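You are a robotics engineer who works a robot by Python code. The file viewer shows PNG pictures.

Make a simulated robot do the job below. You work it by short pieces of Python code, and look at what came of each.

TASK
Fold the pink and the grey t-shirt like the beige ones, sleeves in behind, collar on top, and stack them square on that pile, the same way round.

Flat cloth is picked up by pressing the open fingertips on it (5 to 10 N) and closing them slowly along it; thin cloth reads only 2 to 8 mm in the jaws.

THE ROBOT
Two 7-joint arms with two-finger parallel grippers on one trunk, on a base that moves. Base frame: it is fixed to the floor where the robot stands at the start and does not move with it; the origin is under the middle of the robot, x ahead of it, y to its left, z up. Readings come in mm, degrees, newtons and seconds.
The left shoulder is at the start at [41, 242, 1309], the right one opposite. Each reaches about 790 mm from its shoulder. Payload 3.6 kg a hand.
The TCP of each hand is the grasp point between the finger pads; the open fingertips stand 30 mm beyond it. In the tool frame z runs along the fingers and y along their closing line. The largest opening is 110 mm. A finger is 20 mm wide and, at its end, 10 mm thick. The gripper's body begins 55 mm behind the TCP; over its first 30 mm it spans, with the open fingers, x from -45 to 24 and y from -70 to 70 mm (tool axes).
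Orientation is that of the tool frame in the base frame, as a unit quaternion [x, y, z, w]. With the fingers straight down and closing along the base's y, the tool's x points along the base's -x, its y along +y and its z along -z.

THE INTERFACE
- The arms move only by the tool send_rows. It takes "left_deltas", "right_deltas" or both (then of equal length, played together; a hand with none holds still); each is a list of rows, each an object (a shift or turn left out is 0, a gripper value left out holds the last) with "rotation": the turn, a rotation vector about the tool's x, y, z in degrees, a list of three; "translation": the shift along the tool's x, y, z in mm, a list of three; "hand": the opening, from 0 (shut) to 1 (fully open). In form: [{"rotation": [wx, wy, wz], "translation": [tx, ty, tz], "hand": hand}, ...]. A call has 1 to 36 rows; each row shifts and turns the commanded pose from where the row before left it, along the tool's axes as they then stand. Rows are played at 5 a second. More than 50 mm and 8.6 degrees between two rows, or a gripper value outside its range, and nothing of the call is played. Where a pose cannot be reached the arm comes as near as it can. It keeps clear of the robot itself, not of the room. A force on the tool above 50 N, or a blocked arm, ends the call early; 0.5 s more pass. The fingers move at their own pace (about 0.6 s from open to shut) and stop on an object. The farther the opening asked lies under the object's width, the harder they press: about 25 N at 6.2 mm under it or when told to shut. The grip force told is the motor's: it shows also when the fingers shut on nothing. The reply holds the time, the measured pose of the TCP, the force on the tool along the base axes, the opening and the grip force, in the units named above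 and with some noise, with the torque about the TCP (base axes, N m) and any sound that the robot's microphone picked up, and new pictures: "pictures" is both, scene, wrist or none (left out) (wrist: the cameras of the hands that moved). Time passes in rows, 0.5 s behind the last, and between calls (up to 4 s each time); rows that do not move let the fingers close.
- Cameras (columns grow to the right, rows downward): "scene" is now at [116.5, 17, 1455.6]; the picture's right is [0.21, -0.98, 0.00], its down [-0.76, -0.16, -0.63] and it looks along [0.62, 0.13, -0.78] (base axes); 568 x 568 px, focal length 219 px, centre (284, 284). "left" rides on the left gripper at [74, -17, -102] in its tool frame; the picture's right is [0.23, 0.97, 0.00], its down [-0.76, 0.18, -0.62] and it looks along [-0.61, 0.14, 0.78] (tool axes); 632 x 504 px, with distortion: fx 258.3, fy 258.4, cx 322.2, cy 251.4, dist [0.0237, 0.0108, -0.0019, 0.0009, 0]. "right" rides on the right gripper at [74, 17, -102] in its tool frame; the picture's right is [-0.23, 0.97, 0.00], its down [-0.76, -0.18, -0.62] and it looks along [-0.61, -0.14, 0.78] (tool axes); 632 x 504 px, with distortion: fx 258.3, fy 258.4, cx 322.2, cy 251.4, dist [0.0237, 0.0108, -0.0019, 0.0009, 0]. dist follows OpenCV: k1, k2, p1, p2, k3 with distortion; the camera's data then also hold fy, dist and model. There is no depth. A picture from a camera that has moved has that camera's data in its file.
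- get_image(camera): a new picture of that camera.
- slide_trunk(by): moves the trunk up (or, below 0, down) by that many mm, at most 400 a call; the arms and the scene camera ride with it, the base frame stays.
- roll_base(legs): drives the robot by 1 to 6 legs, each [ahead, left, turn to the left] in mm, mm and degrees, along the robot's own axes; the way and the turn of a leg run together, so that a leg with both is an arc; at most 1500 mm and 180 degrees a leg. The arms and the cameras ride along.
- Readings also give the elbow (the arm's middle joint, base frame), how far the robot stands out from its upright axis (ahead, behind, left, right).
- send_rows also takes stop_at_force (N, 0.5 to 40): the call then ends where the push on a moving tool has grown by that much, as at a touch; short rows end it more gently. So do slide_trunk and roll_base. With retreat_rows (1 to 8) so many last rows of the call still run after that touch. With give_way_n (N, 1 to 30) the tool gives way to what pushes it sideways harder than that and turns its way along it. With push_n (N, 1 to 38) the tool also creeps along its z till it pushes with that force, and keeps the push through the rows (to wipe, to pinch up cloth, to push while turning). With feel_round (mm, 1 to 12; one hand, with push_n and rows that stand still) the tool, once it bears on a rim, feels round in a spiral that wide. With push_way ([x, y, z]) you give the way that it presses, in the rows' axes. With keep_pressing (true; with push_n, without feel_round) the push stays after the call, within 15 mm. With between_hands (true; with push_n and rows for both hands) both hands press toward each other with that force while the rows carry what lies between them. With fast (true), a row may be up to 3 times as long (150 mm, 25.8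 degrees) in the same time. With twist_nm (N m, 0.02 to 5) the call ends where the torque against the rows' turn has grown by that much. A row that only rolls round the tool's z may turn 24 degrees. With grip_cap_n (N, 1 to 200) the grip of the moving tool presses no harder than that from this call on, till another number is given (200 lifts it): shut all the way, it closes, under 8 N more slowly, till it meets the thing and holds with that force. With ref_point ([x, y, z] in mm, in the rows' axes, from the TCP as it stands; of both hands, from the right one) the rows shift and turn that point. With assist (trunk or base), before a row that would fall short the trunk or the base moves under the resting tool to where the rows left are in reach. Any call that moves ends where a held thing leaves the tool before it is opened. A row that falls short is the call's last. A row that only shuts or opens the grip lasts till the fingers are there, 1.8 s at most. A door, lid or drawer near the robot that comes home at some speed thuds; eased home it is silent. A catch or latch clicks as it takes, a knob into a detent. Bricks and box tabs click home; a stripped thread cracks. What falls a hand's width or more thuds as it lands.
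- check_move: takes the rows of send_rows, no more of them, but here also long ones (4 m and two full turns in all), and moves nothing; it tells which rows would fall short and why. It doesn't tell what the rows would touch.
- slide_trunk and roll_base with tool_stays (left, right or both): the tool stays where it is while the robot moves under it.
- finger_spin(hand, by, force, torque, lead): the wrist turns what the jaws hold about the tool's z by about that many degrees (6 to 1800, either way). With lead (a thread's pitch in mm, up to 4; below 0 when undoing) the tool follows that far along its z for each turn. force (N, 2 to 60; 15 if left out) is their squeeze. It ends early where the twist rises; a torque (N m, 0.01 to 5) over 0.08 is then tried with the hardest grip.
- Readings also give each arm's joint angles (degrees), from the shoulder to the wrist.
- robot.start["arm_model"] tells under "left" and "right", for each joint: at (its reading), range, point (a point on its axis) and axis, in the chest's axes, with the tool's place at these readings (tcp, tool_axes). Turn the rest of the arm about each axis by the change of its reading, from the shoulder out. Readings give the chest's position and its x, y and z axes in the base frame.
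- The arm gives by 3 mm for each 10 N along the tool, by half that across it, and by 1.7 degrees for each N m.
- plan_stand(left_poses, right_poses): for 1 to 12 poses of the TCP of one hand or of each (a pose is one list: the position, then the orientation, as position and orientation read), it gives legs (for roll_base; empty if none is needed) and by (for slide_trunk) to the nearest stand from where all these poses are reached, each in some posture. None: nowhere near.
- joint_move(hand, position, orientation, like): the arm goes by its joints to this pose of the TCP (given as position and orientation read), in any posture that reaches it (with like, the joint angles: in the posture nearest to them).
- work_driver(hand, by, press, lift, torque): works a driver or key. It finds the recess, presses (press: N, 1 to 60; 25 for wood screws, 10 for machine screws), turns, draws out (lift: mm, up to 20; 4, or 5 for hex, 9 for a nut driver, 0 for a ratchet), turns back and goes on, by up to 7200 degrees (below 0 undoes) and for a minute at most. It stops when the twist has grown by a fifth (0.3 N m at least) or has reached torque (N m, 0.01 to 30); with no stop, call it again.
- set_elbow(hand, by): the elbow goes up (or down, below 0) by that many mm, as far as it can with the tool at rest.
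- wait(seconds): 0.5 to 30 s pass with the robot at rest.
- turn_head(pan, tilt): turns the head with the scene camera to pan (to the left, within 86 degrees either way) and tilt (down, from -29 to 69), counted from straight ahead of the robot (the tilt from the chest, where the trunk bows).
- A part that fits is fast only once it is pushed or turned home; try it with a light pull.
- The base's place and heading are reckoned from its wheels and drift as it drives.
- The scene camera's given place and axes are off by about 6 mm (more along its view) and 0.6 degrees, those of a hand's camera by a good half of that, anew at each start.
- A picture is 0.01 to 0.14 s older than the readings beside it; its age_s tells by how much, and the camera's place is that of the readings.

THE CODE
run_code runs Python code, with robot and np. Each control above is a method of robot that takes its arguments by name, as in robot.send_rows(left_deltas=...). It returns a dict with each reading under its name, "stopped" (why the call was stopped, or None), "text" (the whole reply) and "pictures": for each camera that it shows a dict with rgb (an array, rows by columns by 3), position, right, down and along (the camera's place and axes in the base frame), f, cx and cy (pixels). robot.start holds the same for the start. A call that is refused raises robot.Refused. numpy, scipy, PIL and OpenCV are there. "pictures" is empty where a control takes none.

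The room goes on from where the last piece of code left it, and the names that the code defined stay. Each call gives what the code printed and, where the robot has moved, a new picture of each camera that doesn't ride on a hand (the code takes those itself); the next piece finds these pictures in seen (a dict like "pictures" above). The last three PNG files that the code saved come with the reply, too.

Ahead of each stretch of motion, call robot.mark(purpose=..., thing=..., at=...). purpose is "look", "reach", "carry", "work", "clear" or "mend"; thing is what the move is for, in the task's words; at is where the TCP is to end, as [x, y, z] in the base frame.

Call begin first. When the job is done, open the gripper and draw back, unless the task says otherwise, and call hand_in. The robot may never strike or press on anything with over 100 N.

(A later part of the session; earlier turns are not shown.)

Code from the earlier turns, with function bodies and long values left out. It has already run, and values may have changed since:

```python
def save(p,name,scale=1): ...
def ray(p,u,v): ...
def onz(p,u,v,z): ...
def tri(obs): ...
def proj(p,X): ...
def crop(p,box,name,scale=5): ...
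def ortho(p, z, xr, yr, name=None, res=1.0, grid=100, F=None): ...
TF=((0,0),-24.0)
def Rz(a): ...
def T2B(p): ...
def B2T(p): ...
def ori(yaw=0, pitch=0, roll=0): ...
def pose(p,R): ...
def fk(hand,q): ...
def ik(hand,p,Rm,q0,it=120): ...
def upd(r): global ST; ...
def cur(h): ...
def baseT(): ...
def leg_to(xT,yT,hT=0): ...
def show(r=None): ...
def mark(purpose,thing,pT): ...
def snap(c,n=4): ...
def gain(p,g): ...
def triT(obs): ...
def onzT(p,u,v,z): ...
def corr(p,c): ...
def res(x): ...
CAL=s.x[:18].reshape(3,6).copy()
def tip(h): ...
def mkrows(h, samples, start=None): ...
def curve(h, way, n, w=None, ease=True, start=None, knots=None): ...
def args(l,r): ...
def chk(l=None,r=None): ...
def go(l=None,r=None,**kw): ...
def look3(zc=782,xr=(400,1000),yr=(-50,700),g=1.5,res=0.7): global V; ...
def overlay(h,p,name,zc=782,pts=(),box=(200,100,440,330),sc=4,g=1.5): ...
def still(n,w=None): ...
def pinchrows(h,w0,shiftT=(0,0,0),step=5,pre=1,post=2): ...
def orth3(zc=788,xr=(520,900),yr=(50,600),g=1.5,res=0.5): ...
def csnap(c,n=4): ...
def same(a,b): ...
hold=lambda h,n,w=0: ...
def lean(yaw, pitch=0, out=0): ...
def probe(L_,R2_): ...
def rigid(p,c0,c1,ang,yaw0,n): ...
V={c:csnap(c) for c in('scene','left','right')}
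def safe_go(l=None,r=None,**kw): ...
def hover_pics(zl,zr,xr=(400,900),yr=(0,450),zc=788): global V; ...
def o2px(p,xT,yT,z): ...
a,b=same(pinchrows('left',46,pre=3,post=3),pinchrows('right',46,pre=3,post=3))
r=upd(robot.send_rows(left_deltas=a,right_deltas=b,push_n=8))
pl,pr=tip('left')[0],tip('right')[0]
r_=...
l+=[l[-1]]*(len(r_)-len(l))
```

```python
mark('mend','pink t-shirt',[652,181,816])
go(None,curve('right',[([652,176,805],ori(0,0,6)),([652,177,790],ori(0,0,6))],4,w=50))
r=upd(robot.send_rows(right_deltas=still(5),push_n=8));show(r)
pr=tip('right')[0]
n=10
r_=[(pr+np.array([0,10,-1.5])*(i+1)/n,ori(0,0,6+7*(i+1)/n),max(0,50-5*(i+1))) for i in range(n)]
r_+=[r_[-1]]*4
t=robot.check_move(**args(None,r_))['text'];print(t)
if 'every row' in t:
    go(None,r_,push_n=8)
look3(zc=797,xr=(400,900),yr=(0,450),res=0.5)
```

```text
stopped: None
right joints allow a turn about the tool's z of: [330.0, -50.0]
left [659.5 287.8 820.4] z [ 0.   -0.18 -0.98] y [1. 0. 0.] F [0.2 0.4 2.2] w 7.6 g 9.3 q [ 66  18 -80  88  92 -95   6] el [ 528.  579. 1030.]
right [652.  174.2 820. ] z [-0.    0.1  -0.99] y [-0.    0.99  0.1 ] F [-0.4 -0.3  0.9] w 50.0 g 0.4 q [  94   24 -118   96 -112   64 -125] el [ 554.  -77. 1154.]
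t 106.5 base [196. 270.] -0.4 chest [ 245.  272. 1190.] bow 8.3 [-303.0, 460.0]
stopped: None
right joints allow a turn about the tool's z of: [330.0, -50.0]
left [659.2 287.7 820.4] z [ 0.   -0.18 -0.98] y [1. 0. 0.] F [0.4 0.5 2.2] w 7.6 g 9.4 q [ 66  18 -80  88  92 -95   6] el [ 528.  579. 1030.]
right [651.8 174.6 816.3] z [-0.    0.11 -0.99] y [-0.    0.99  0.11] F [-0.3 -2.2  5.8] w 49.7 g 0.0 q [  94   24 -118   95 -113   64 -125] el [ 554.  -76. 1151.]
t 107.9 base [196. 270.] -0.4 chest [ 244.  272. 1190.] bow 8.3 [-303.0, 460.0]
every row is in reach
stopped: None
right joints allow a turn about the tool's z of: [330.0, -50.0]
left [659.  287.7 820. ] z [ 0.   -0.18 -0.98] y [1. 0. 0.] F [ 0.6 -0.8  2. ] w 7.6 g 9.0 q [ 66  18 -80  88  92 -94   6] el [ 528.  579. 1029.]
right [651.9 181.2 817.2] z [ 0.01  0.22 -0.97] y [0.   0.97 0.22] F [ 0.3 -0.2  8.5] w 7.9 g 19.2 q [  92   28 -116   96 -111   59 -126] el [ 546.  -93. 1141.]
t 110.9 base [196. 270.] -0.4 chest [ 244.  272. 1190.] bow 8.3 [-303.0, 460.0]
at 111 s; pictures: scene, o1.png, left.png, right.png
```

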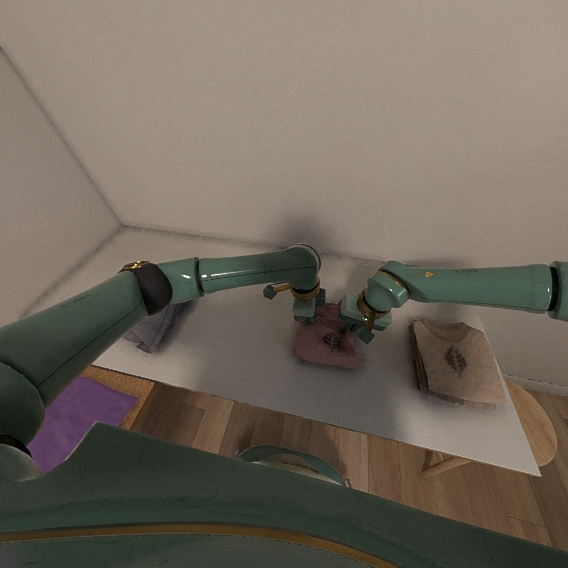

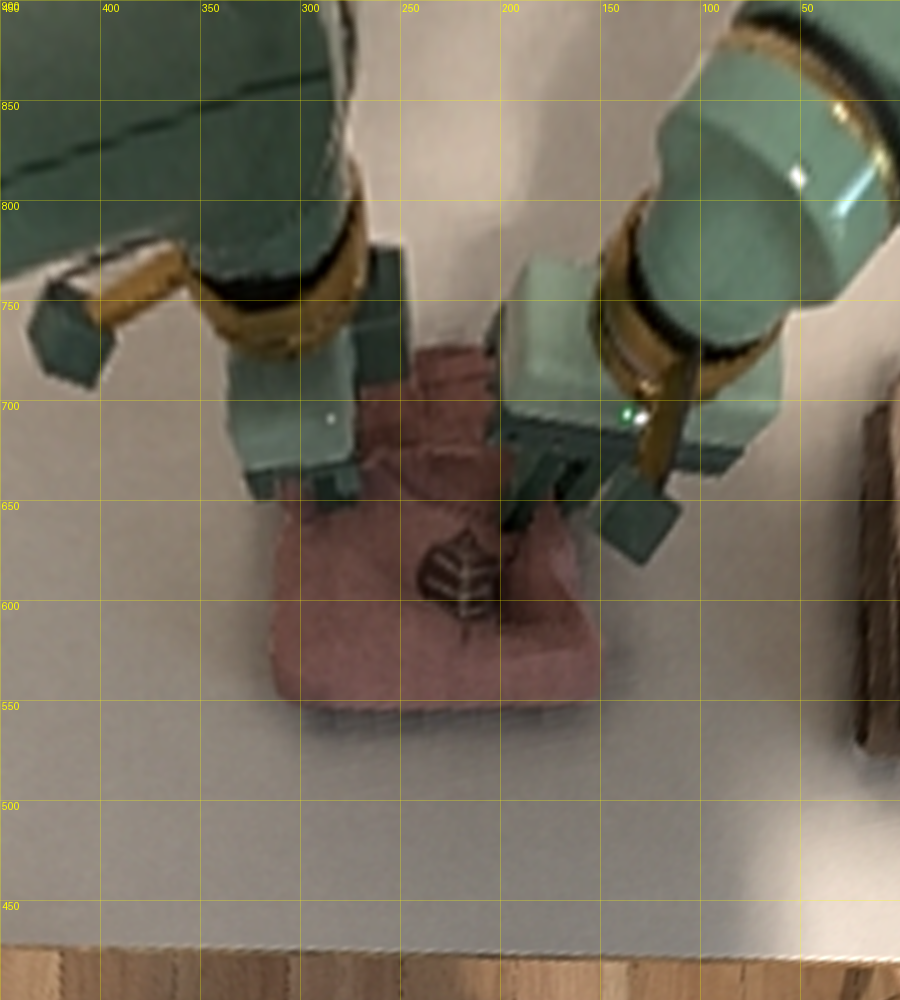

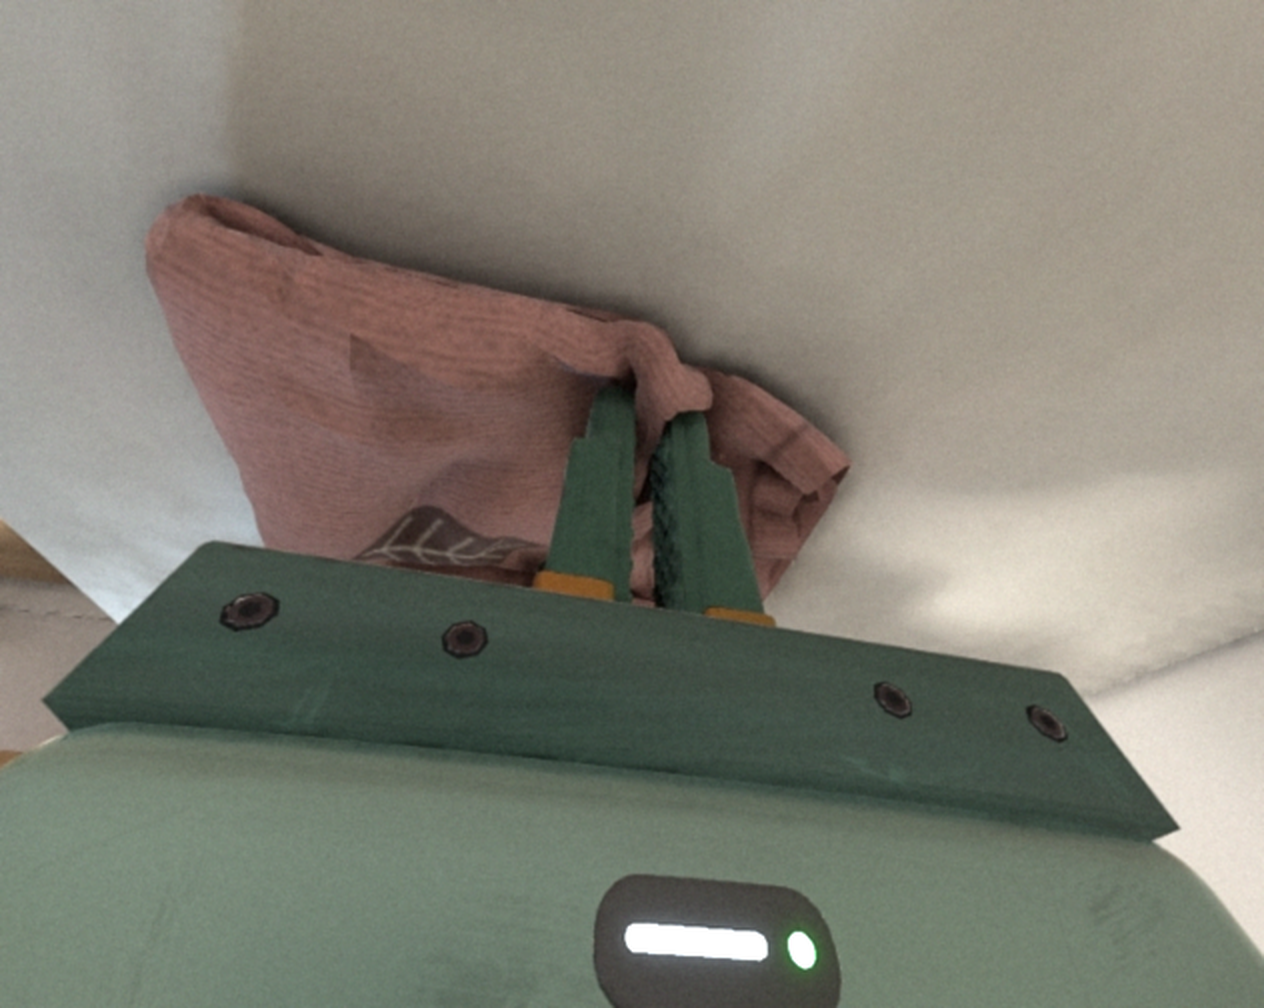

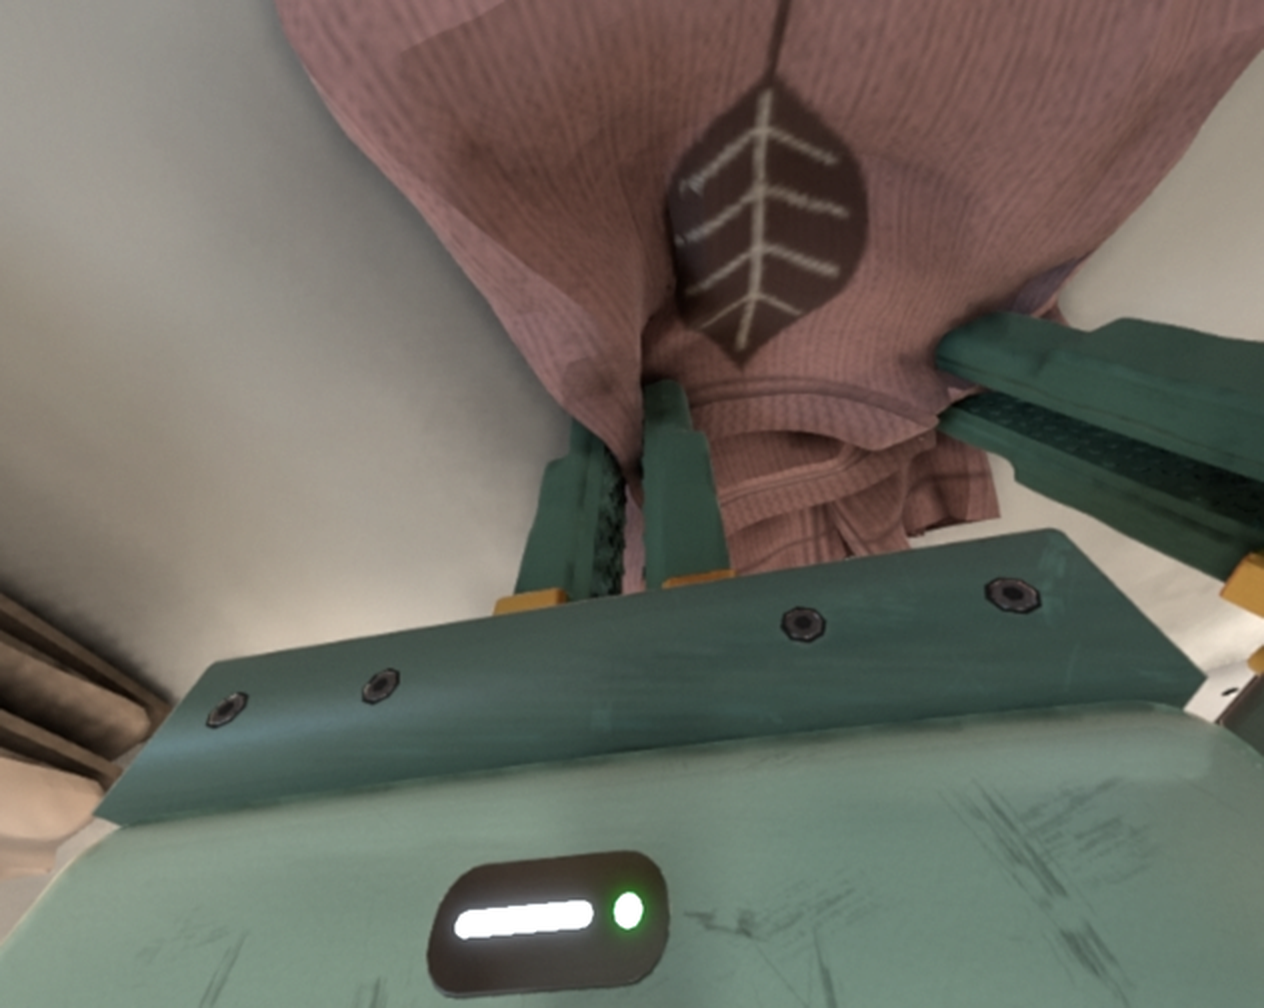

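```python
mark('carry','pink t-shirt',[640,289,965])
pl,pr=tip('left')[0],tip('right')[0]
l=curve('left',[(pl+[-6,0,60],ori(-90,0,-10)),(pl+[-20,0,145],ori(-90,0,-10))],11,w=0)
r_=curve('right',[(pr+[-6,0,63],ori(0,0,13)),(pr+[-20,0,148],ori(0,0,13))],11,w=0)
if safe_go(l,r_): look3(zc=797,xr=(400,900),yr=(0,450),res=0.5)
```

```text
stopped: None
left joints allow a turn about the tool's z of: [220.0, -200.0] | right joints allow a turn about the tool's z of: [330.0, -40.0]
left [639.1 286.7 964.4] z [-0.01 -0.17 -0.99] y [ 1.   -0.   -0.01] F [ 0.3 -0.9 -0.5] w 7.6 g 9.4 q [  83   21  -78  102  114 -108   24] el [ 559.  595. 1115.]
right [632.9 181.3 962.3] z [-0.    0.23 -0.97] y [0.   0.97 0.23] F [-0.4  0.2 -0.2] w 7.2 g 16.8 q [ 108   34 -110  111 -103   72 -126] el [ 533. -122. 1226.]
t 113.6 base [196. 270.] -0.4 chest [ 244.  272. 1190.] bow 8.3 [-303.0, 460.0]
at 114 s; pictures: scene, o1.png, left.png, right.png
```

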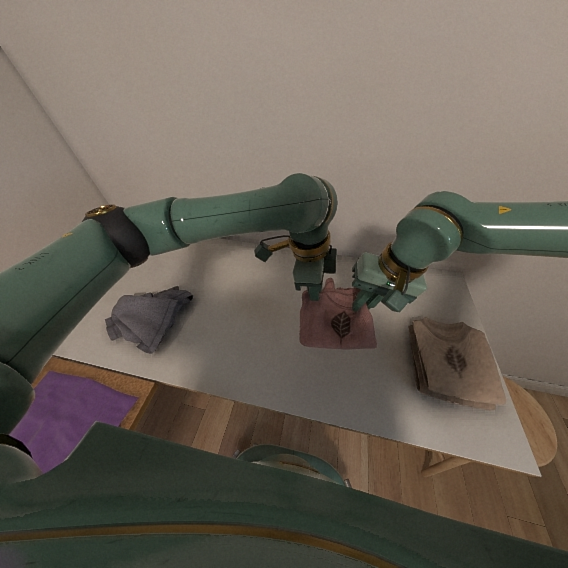

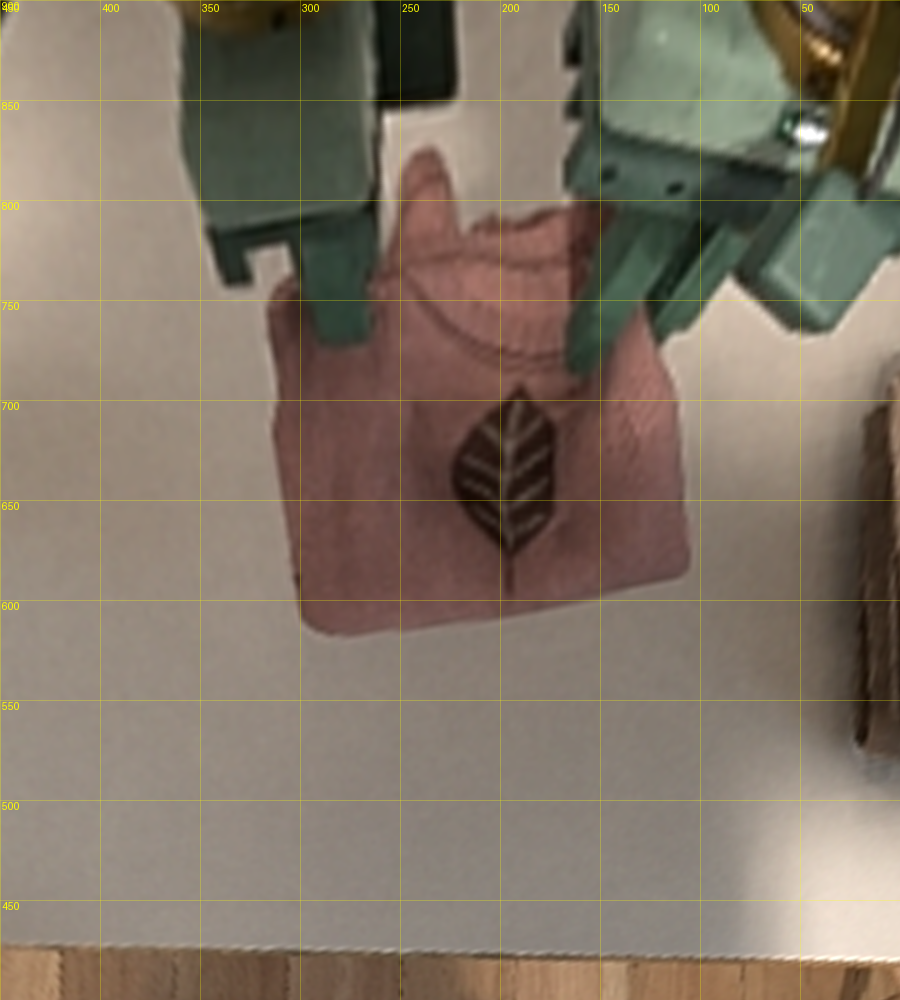

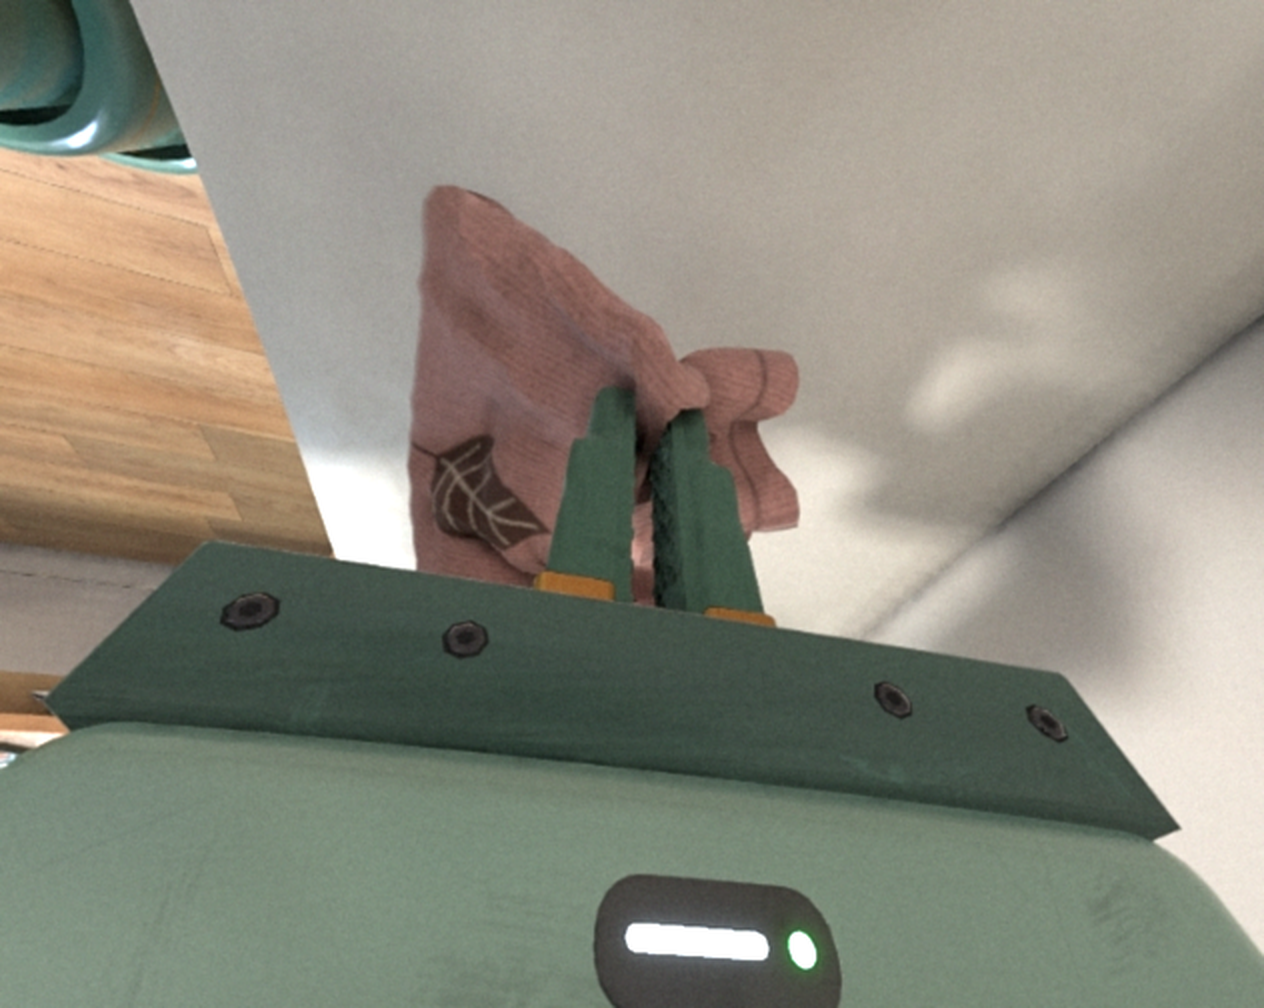

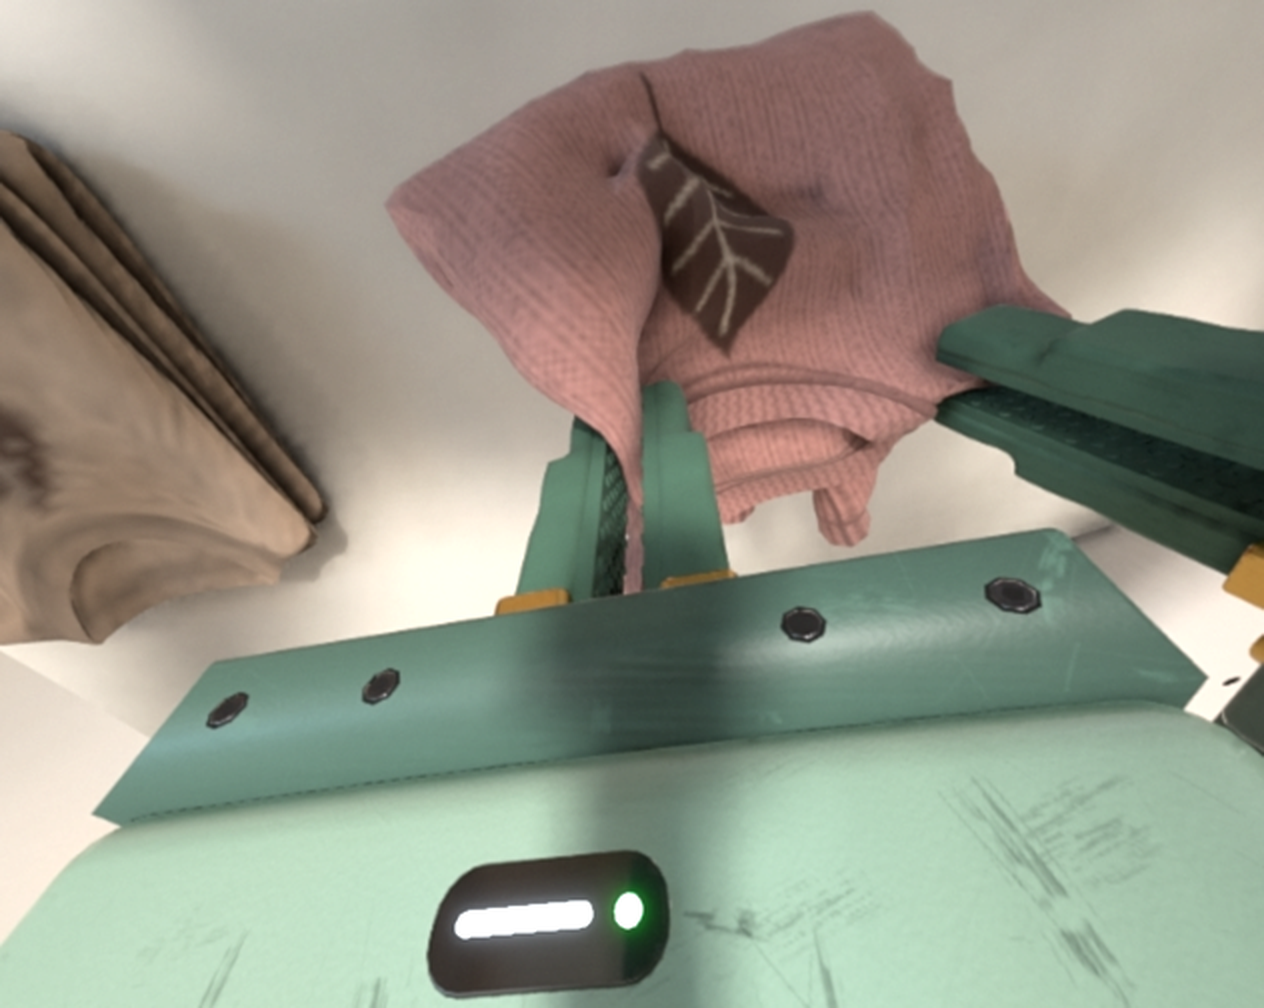

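```python
Lc,Rc,Sc=V['left'],V['right'],V['scene']
print('fold L',triT([(Lc,438/2,187/2),(Rc,872/2,14/2),(Sc,*o2px(Sc,586,292,797))]),'fold R',triT([(Rc,390/2,205/2),(Sc,*o2px(Sc,613,106,797))]))
PILE_R=Rc
mark('carry','pink t-shirt',[639,87,964])
r=upd(robot.roll_base(legs=[leg_to(196,70,0)]));show(r)
V={c:csnap(c) for c in('scene','left','right')}
ortho(gain(V['scene'],1.5),815,(400,900),(-250,200),'o1.png',0.5,F=TF,grid=50)
ortho(gain(V['right'],1.3),815,(400,900),(-250,200),'o2.png',0.5,F=TF,grid=50)
save(gain(V['right'],1.3),'right.png',2)
```

```text
fold L (array([561.5, 296.4, 857. ]), [2.1, 3.8, 5.3]) fold R (array([571.2, 138.5, 882.5]), [3.3, 3.3])
stopped: None
left [638.7  93.4 964.5] z [-0.   -0.17 -0.99] y [ 1.    0.01 -0.01] F [-0.  -1.4 -0.7] w 7.6 g 8.8 q [  83   21  -78  102  114 -108   24] el [ 554.  401. 1115.]
right [633.9 -12.3 961.6] z [-0.01  0.23 -0.97] y [-0.01  0.97  0.23] F [-0.3  0.5 -0.2] w 7.2 g 17.4 q [ 108   34 -110  111 -103   72 -127] el [ 538. -316. 1226.]
t 116.1 base [193.  77.] 0.4 chest [ 244.   73. 1190.] bow 8.3 [-304.0, 459.0]
at 116 s; pictures: scene, o1.png, o2.png, right.png
```

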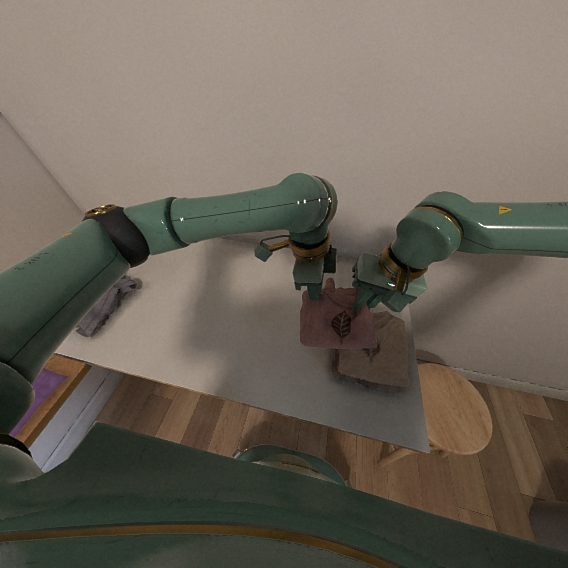

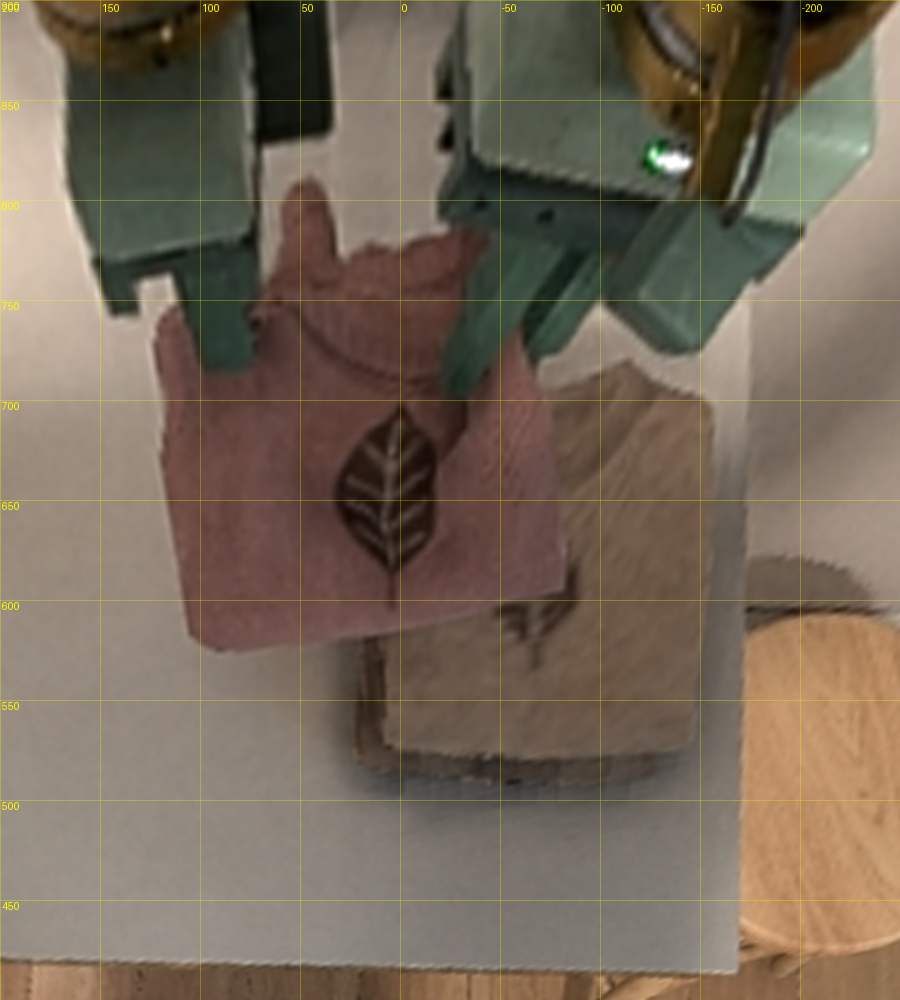

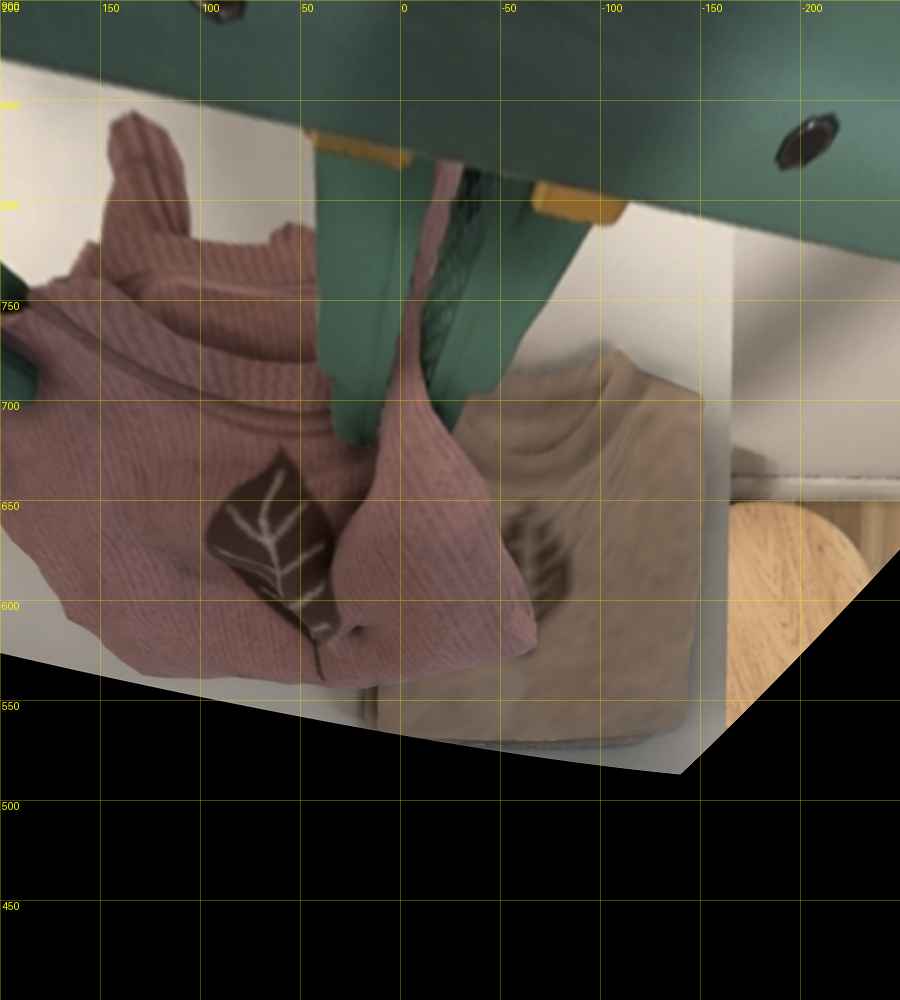

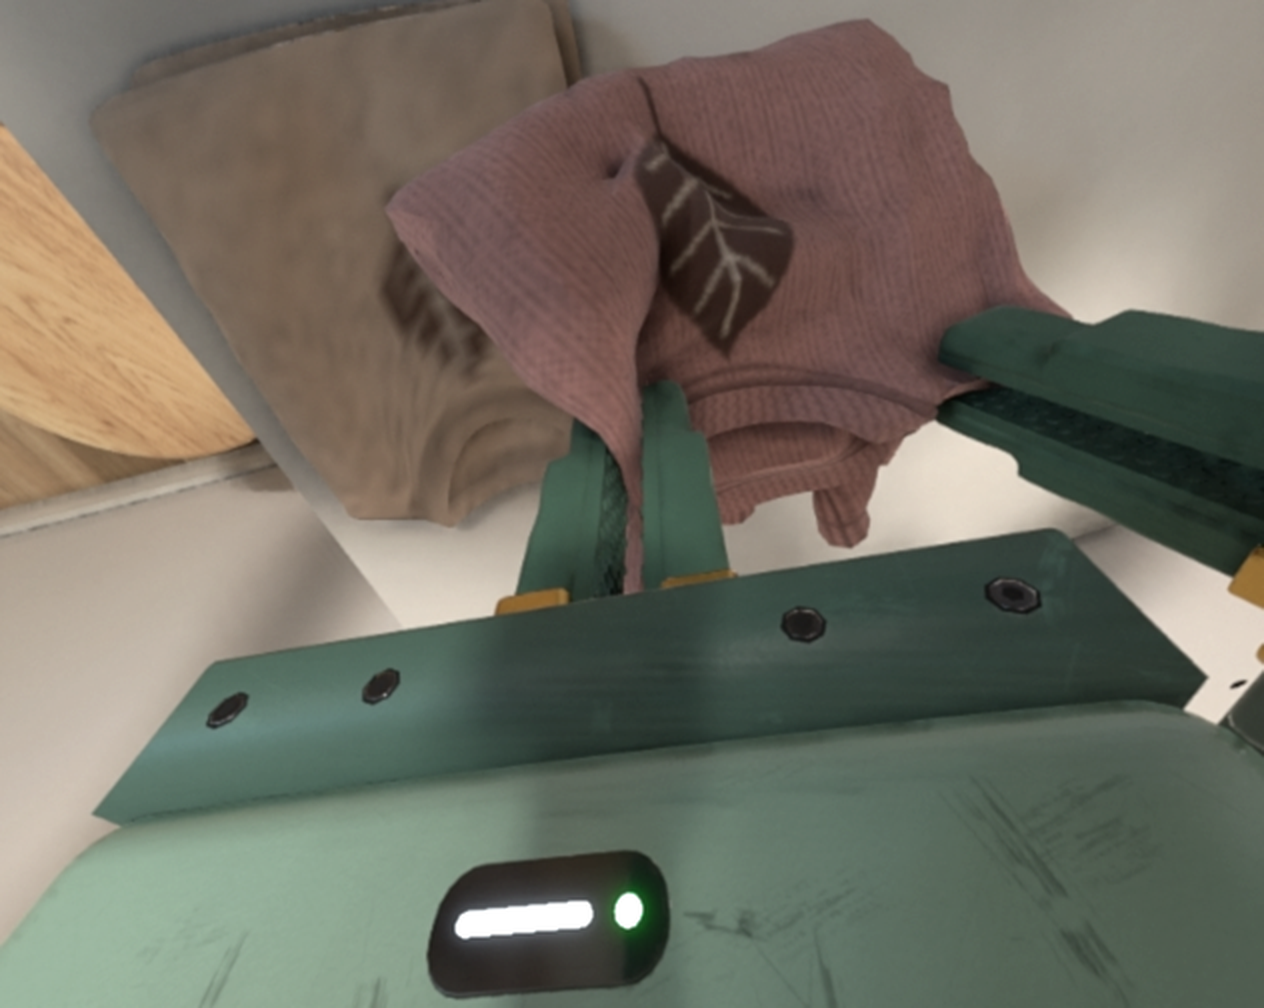

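```python
mark('carry','pink t-shirt',[636,-15,856])
pl,pr=tip('left')[0],tip('right')[0];print(pl,pr)
mid=(pl+pr)/2
def both(ws,n,RL,RR,dl,dr,**kw):
    return curve('left',[(np.array(w)+dl,RL) for w in ws],n,w=0,**kw),curve('right',[(np.array(w)+dr,RR) for w in ws],n,w=0,**kw)
dl,dr=pl-mid,pr-mid
l,r_=both([[612,-35,925],[601,-57,900],[612,-61,868]],12,ori(-90,0,-10),ori(0,0,13),dl+[0,0,0],dr+[0,0,0])
if safe_go(l,r_):
    V={c:csnap(c) for c in('scene','left','right')}
    ortho(gain(V['scene'],1.5),820,(400,900),(-250,200),'o1.png',0.5,F=TF,grid=50)
    save(gain(V['left'],1.3),'left.png',2);save(gain(V['right'],1.3),'right.png',2)
```

```text
[638.65657062  88.24721372 934.94129207] [633.65179604  -5.54977889 932.37689404]
stopped: None
left joints allow a turn about the tool's z of: [200.0, -150.0] | right joints allow a turn about the tool's z of: [340.0, -40.0]
left [614.3  -8.7 898.5] z [ 0.   -0.18 -0.98] y [1. 0. 0.] F [ 0.2 -0.7  0.3] w 7.6 g 9.3 q [  76    4  -83   90  100 -102   25] el [ 554.  308. 1073.]
right [ 609.3 -114.6  895.6] z [ 0.    0.23 -0.97] y [0.   0.97 0.23] F [-0.5  0.4  0.3] w 7.2 g 17.6 q [ 103   51 -117  118 -111   66 -132] el [ 483. -394. 1193.]
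t 119.0 base [193.  77.] 0.4 chest [ 244.   73. 1190.] bow 8.3 [-304.0, 459.0]
at 119 s; pictures: scene, o1.png, left.png, right.png
```

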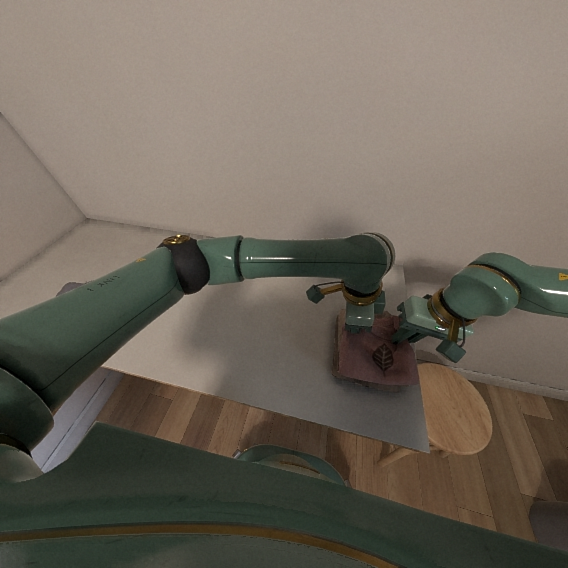

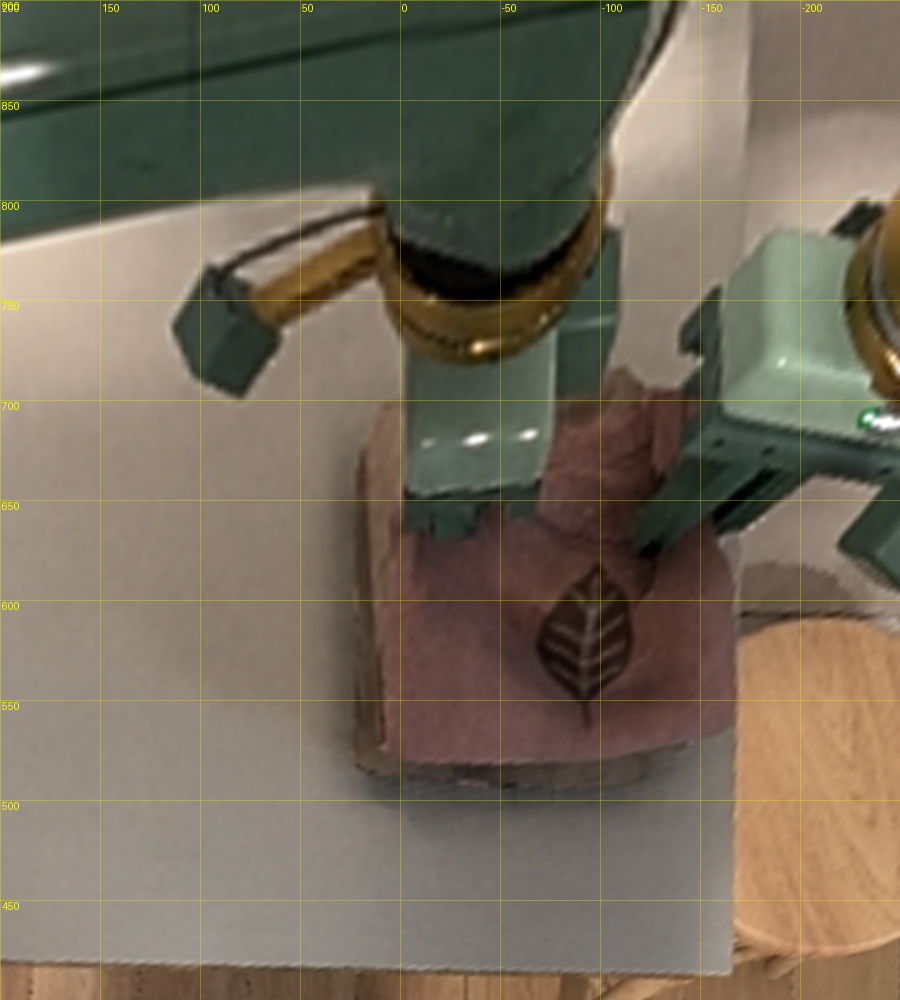

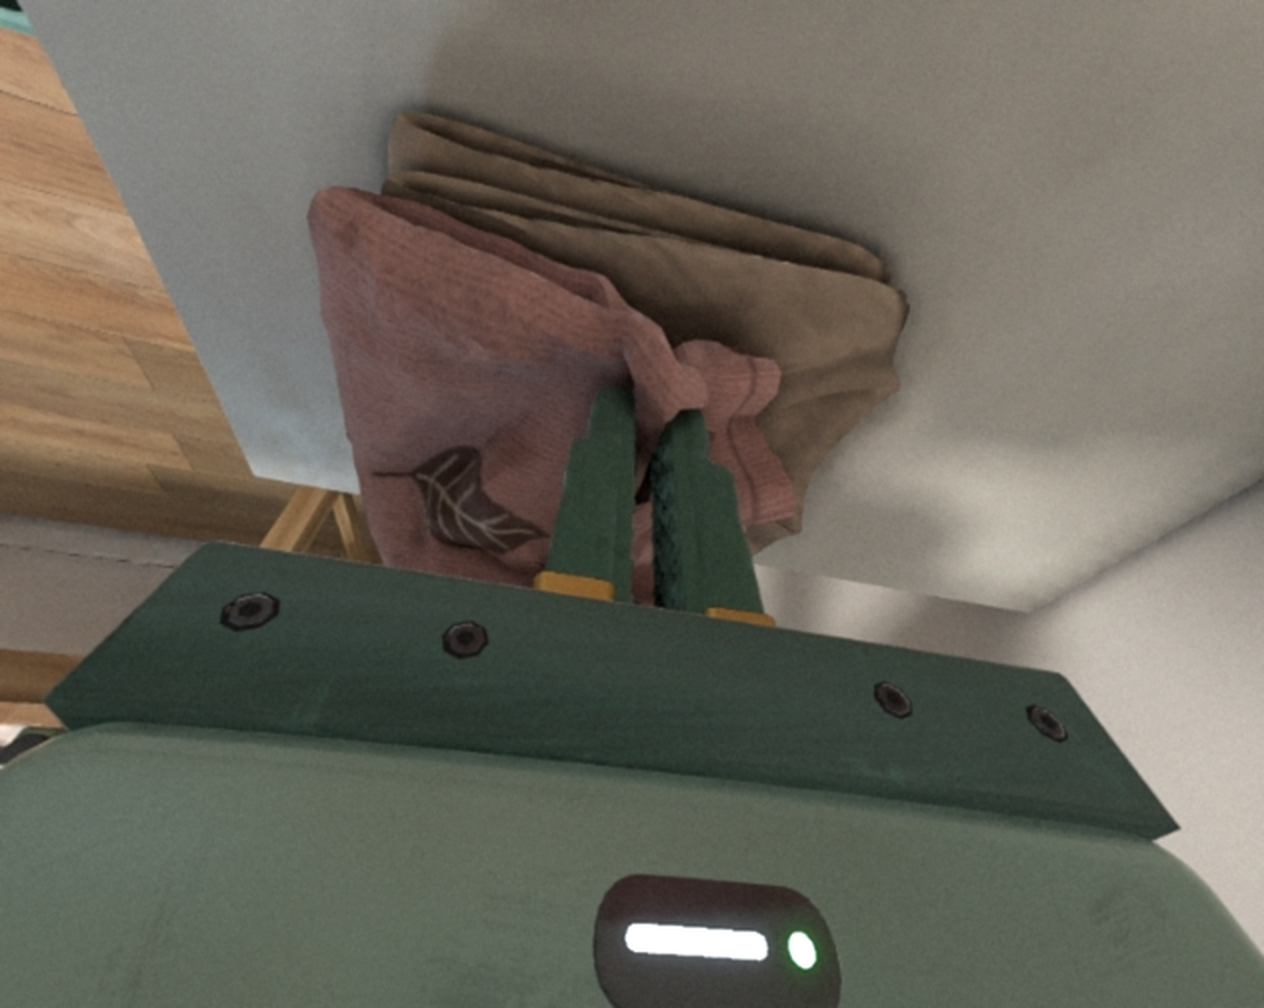

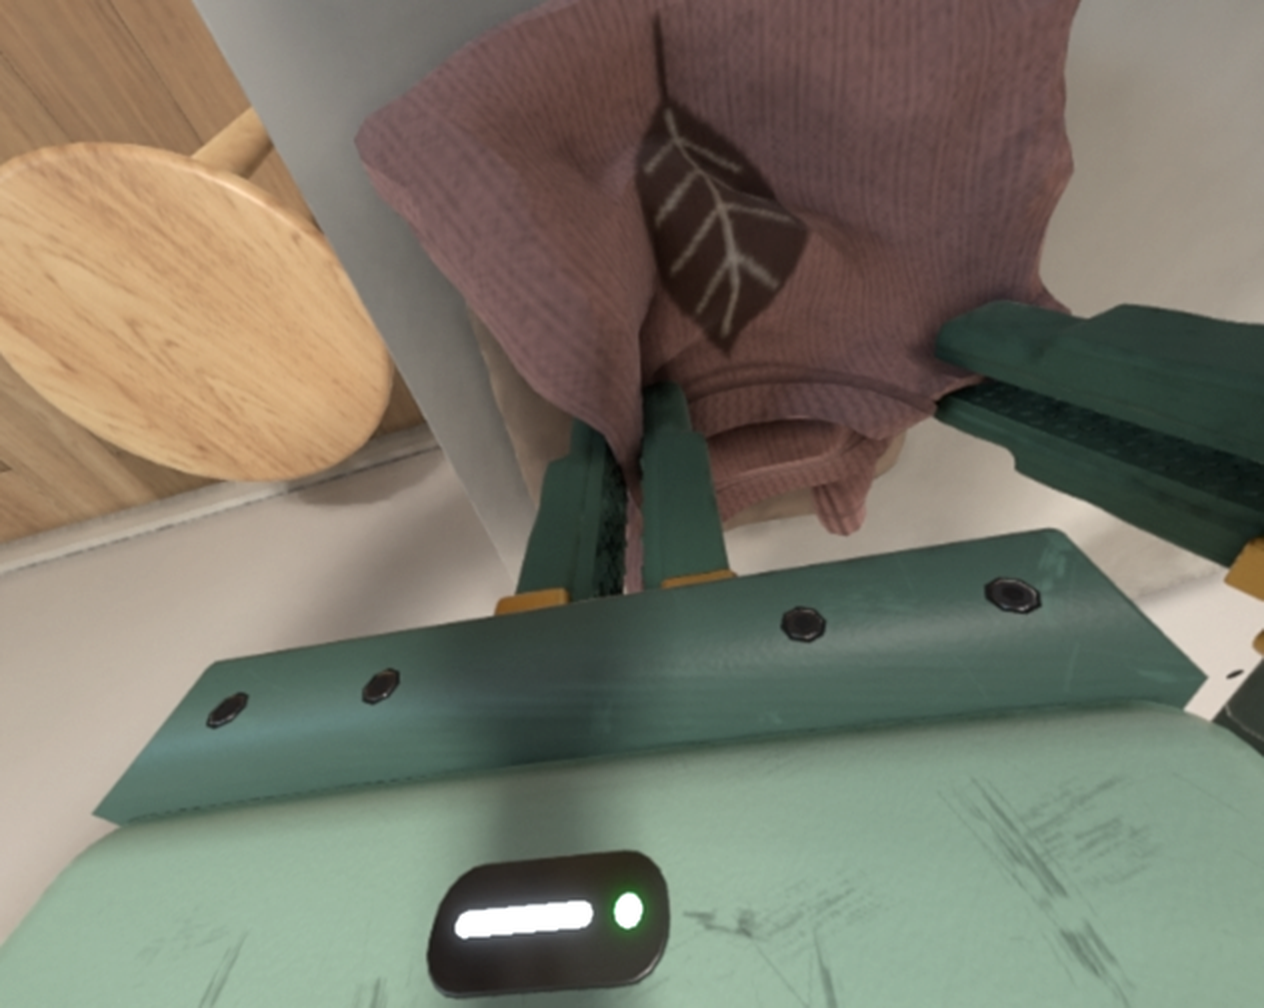

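```python
Lc,Rc,Sc=V['left'],V['right'],V['scene']
print('hem L',triT([(Lc,781/2,372/2),(Rc,848/2,534/2)]))
print('hem R',triT([(Lc,795/2,518/2),(Sc,*o2px(Sc,704,-140,820))]))
print('stem',triT([(Lc,374/2,473/2),(Rc,658/2,15/2)]),'fold L',triT([(Lc,322/2,192/2),(Sc,*o2px(Sc,524,5,820))]),'fold R',triT([(Rc,360/2,130/2),(Sc,*o2px(Sc,535,-166,820))]))
print('pile far L',triT([(Lc,900/2,385/2),(corr(snap('scene',1),CAL[0]),*o2px(Sc,716,-22,815))]))
ortho(gain(Lc,1.5),812,(480,780),(-180,80),'o2.png',0.3,F=TF,grid=50);
```

```text
hem L (array([679.6, -24.2, 839.2]), [24.2, 24.2])
hem R (array([ 759.6, -176.2,  739.5]), [0.5, 0.5])
stem (array([528.1, -78.2, 849. ]), [1.7, 1.7]) fold L (array([520.1,   7.7, 829.7]), [1.1, 1.1]) fold R (array([ 530.3, -151.7,  839.9]), [5.0, 5.0])
pile far L (array([725.9, -25.4, 797.9]), [1.9, 1.9])
at 119 s; pictures: o2.png
```

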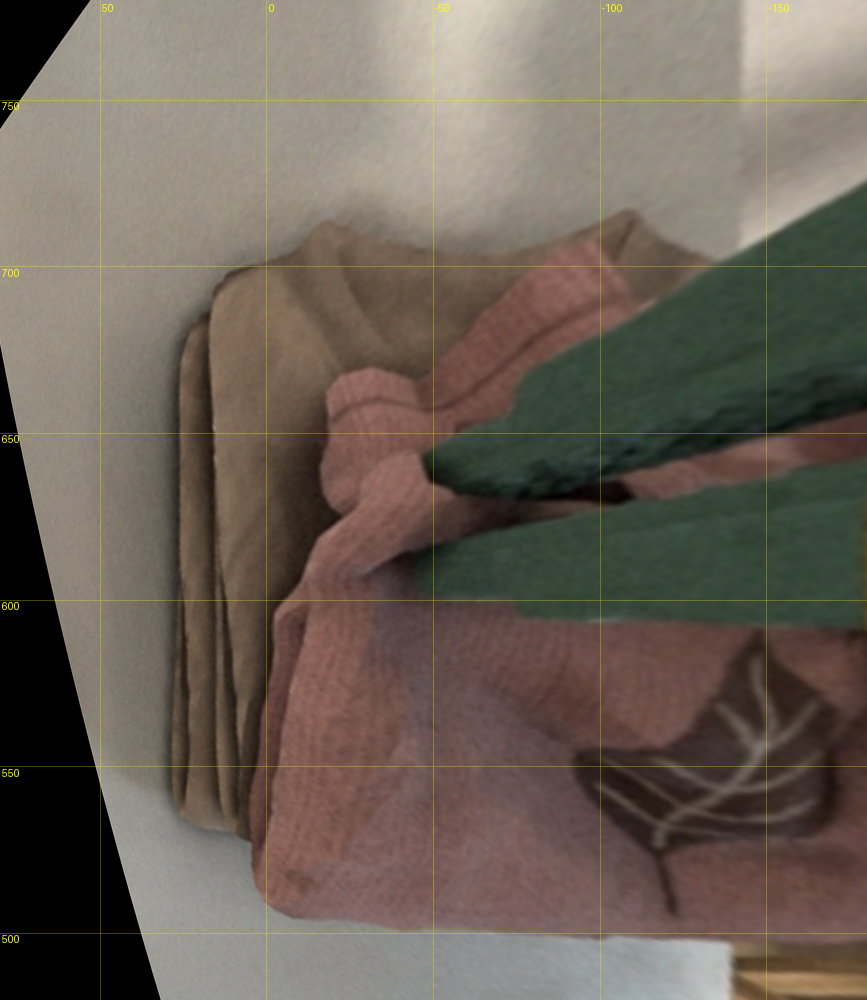

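```python
ws=[([617,-61,872],14),([626,-62,866],28),([631,-63,845],24),([631,-64,821],8)]
l=curve('left',[(np.array(w)+dl,ori(-90,p,-10)) for w,p in ws],14,w=0)
r_=curve('right',[(np.array(w)+dr+[0,0,3],ori(0,p,13)) for w,p in ws],14,w=0)
def pile_pics(z=825):
    global V
    V={c:csnap(c) for c in('scene','left','right')}
    ortho(gain(V['scene'],1.6),z,(450,800),(-220,100),'o1.png',0.4,F=TF,grid=50)
    save(gain(V['left'],1.3),'left.png',2);save(gain(V['right'],1.3),'right.png',2)
if safe_go(l,r_): pile_pics()
```

```text
stopped: None
left joints allow a turn about the tool's z of: [190.0, -150.0] | right joints allow a turn about the tool's z of: [340.0, -60.0]
left [629.4 -11.7 856.8] z [ 0.14 -0.18 -0.97] y [0.99 0.   0.14] F [ 1.5 -0.6 12.6] w 7.6 g 9.3 q [ 73   3 -88  88  86 -94  22] el [ 546.  306. 1054.]
right [ 624.5 -117.1  857.9] z [ 0.14  0.23 -0.96] y [-0.03  0.97  0.23] F [-1.9 -2.5 13.8] w 7.2 g 17.1 q [ 100   50 -121  117 -122   56 -124] el [ 487. -390. 1178.]
t 122.4 base [193.  77.] 0.4 chest [ 243.   74. 1190.] bow 8.3 [-304.0, 459.0]
at 123 s; pictures: scene, o1.png, left.png, right.png
```

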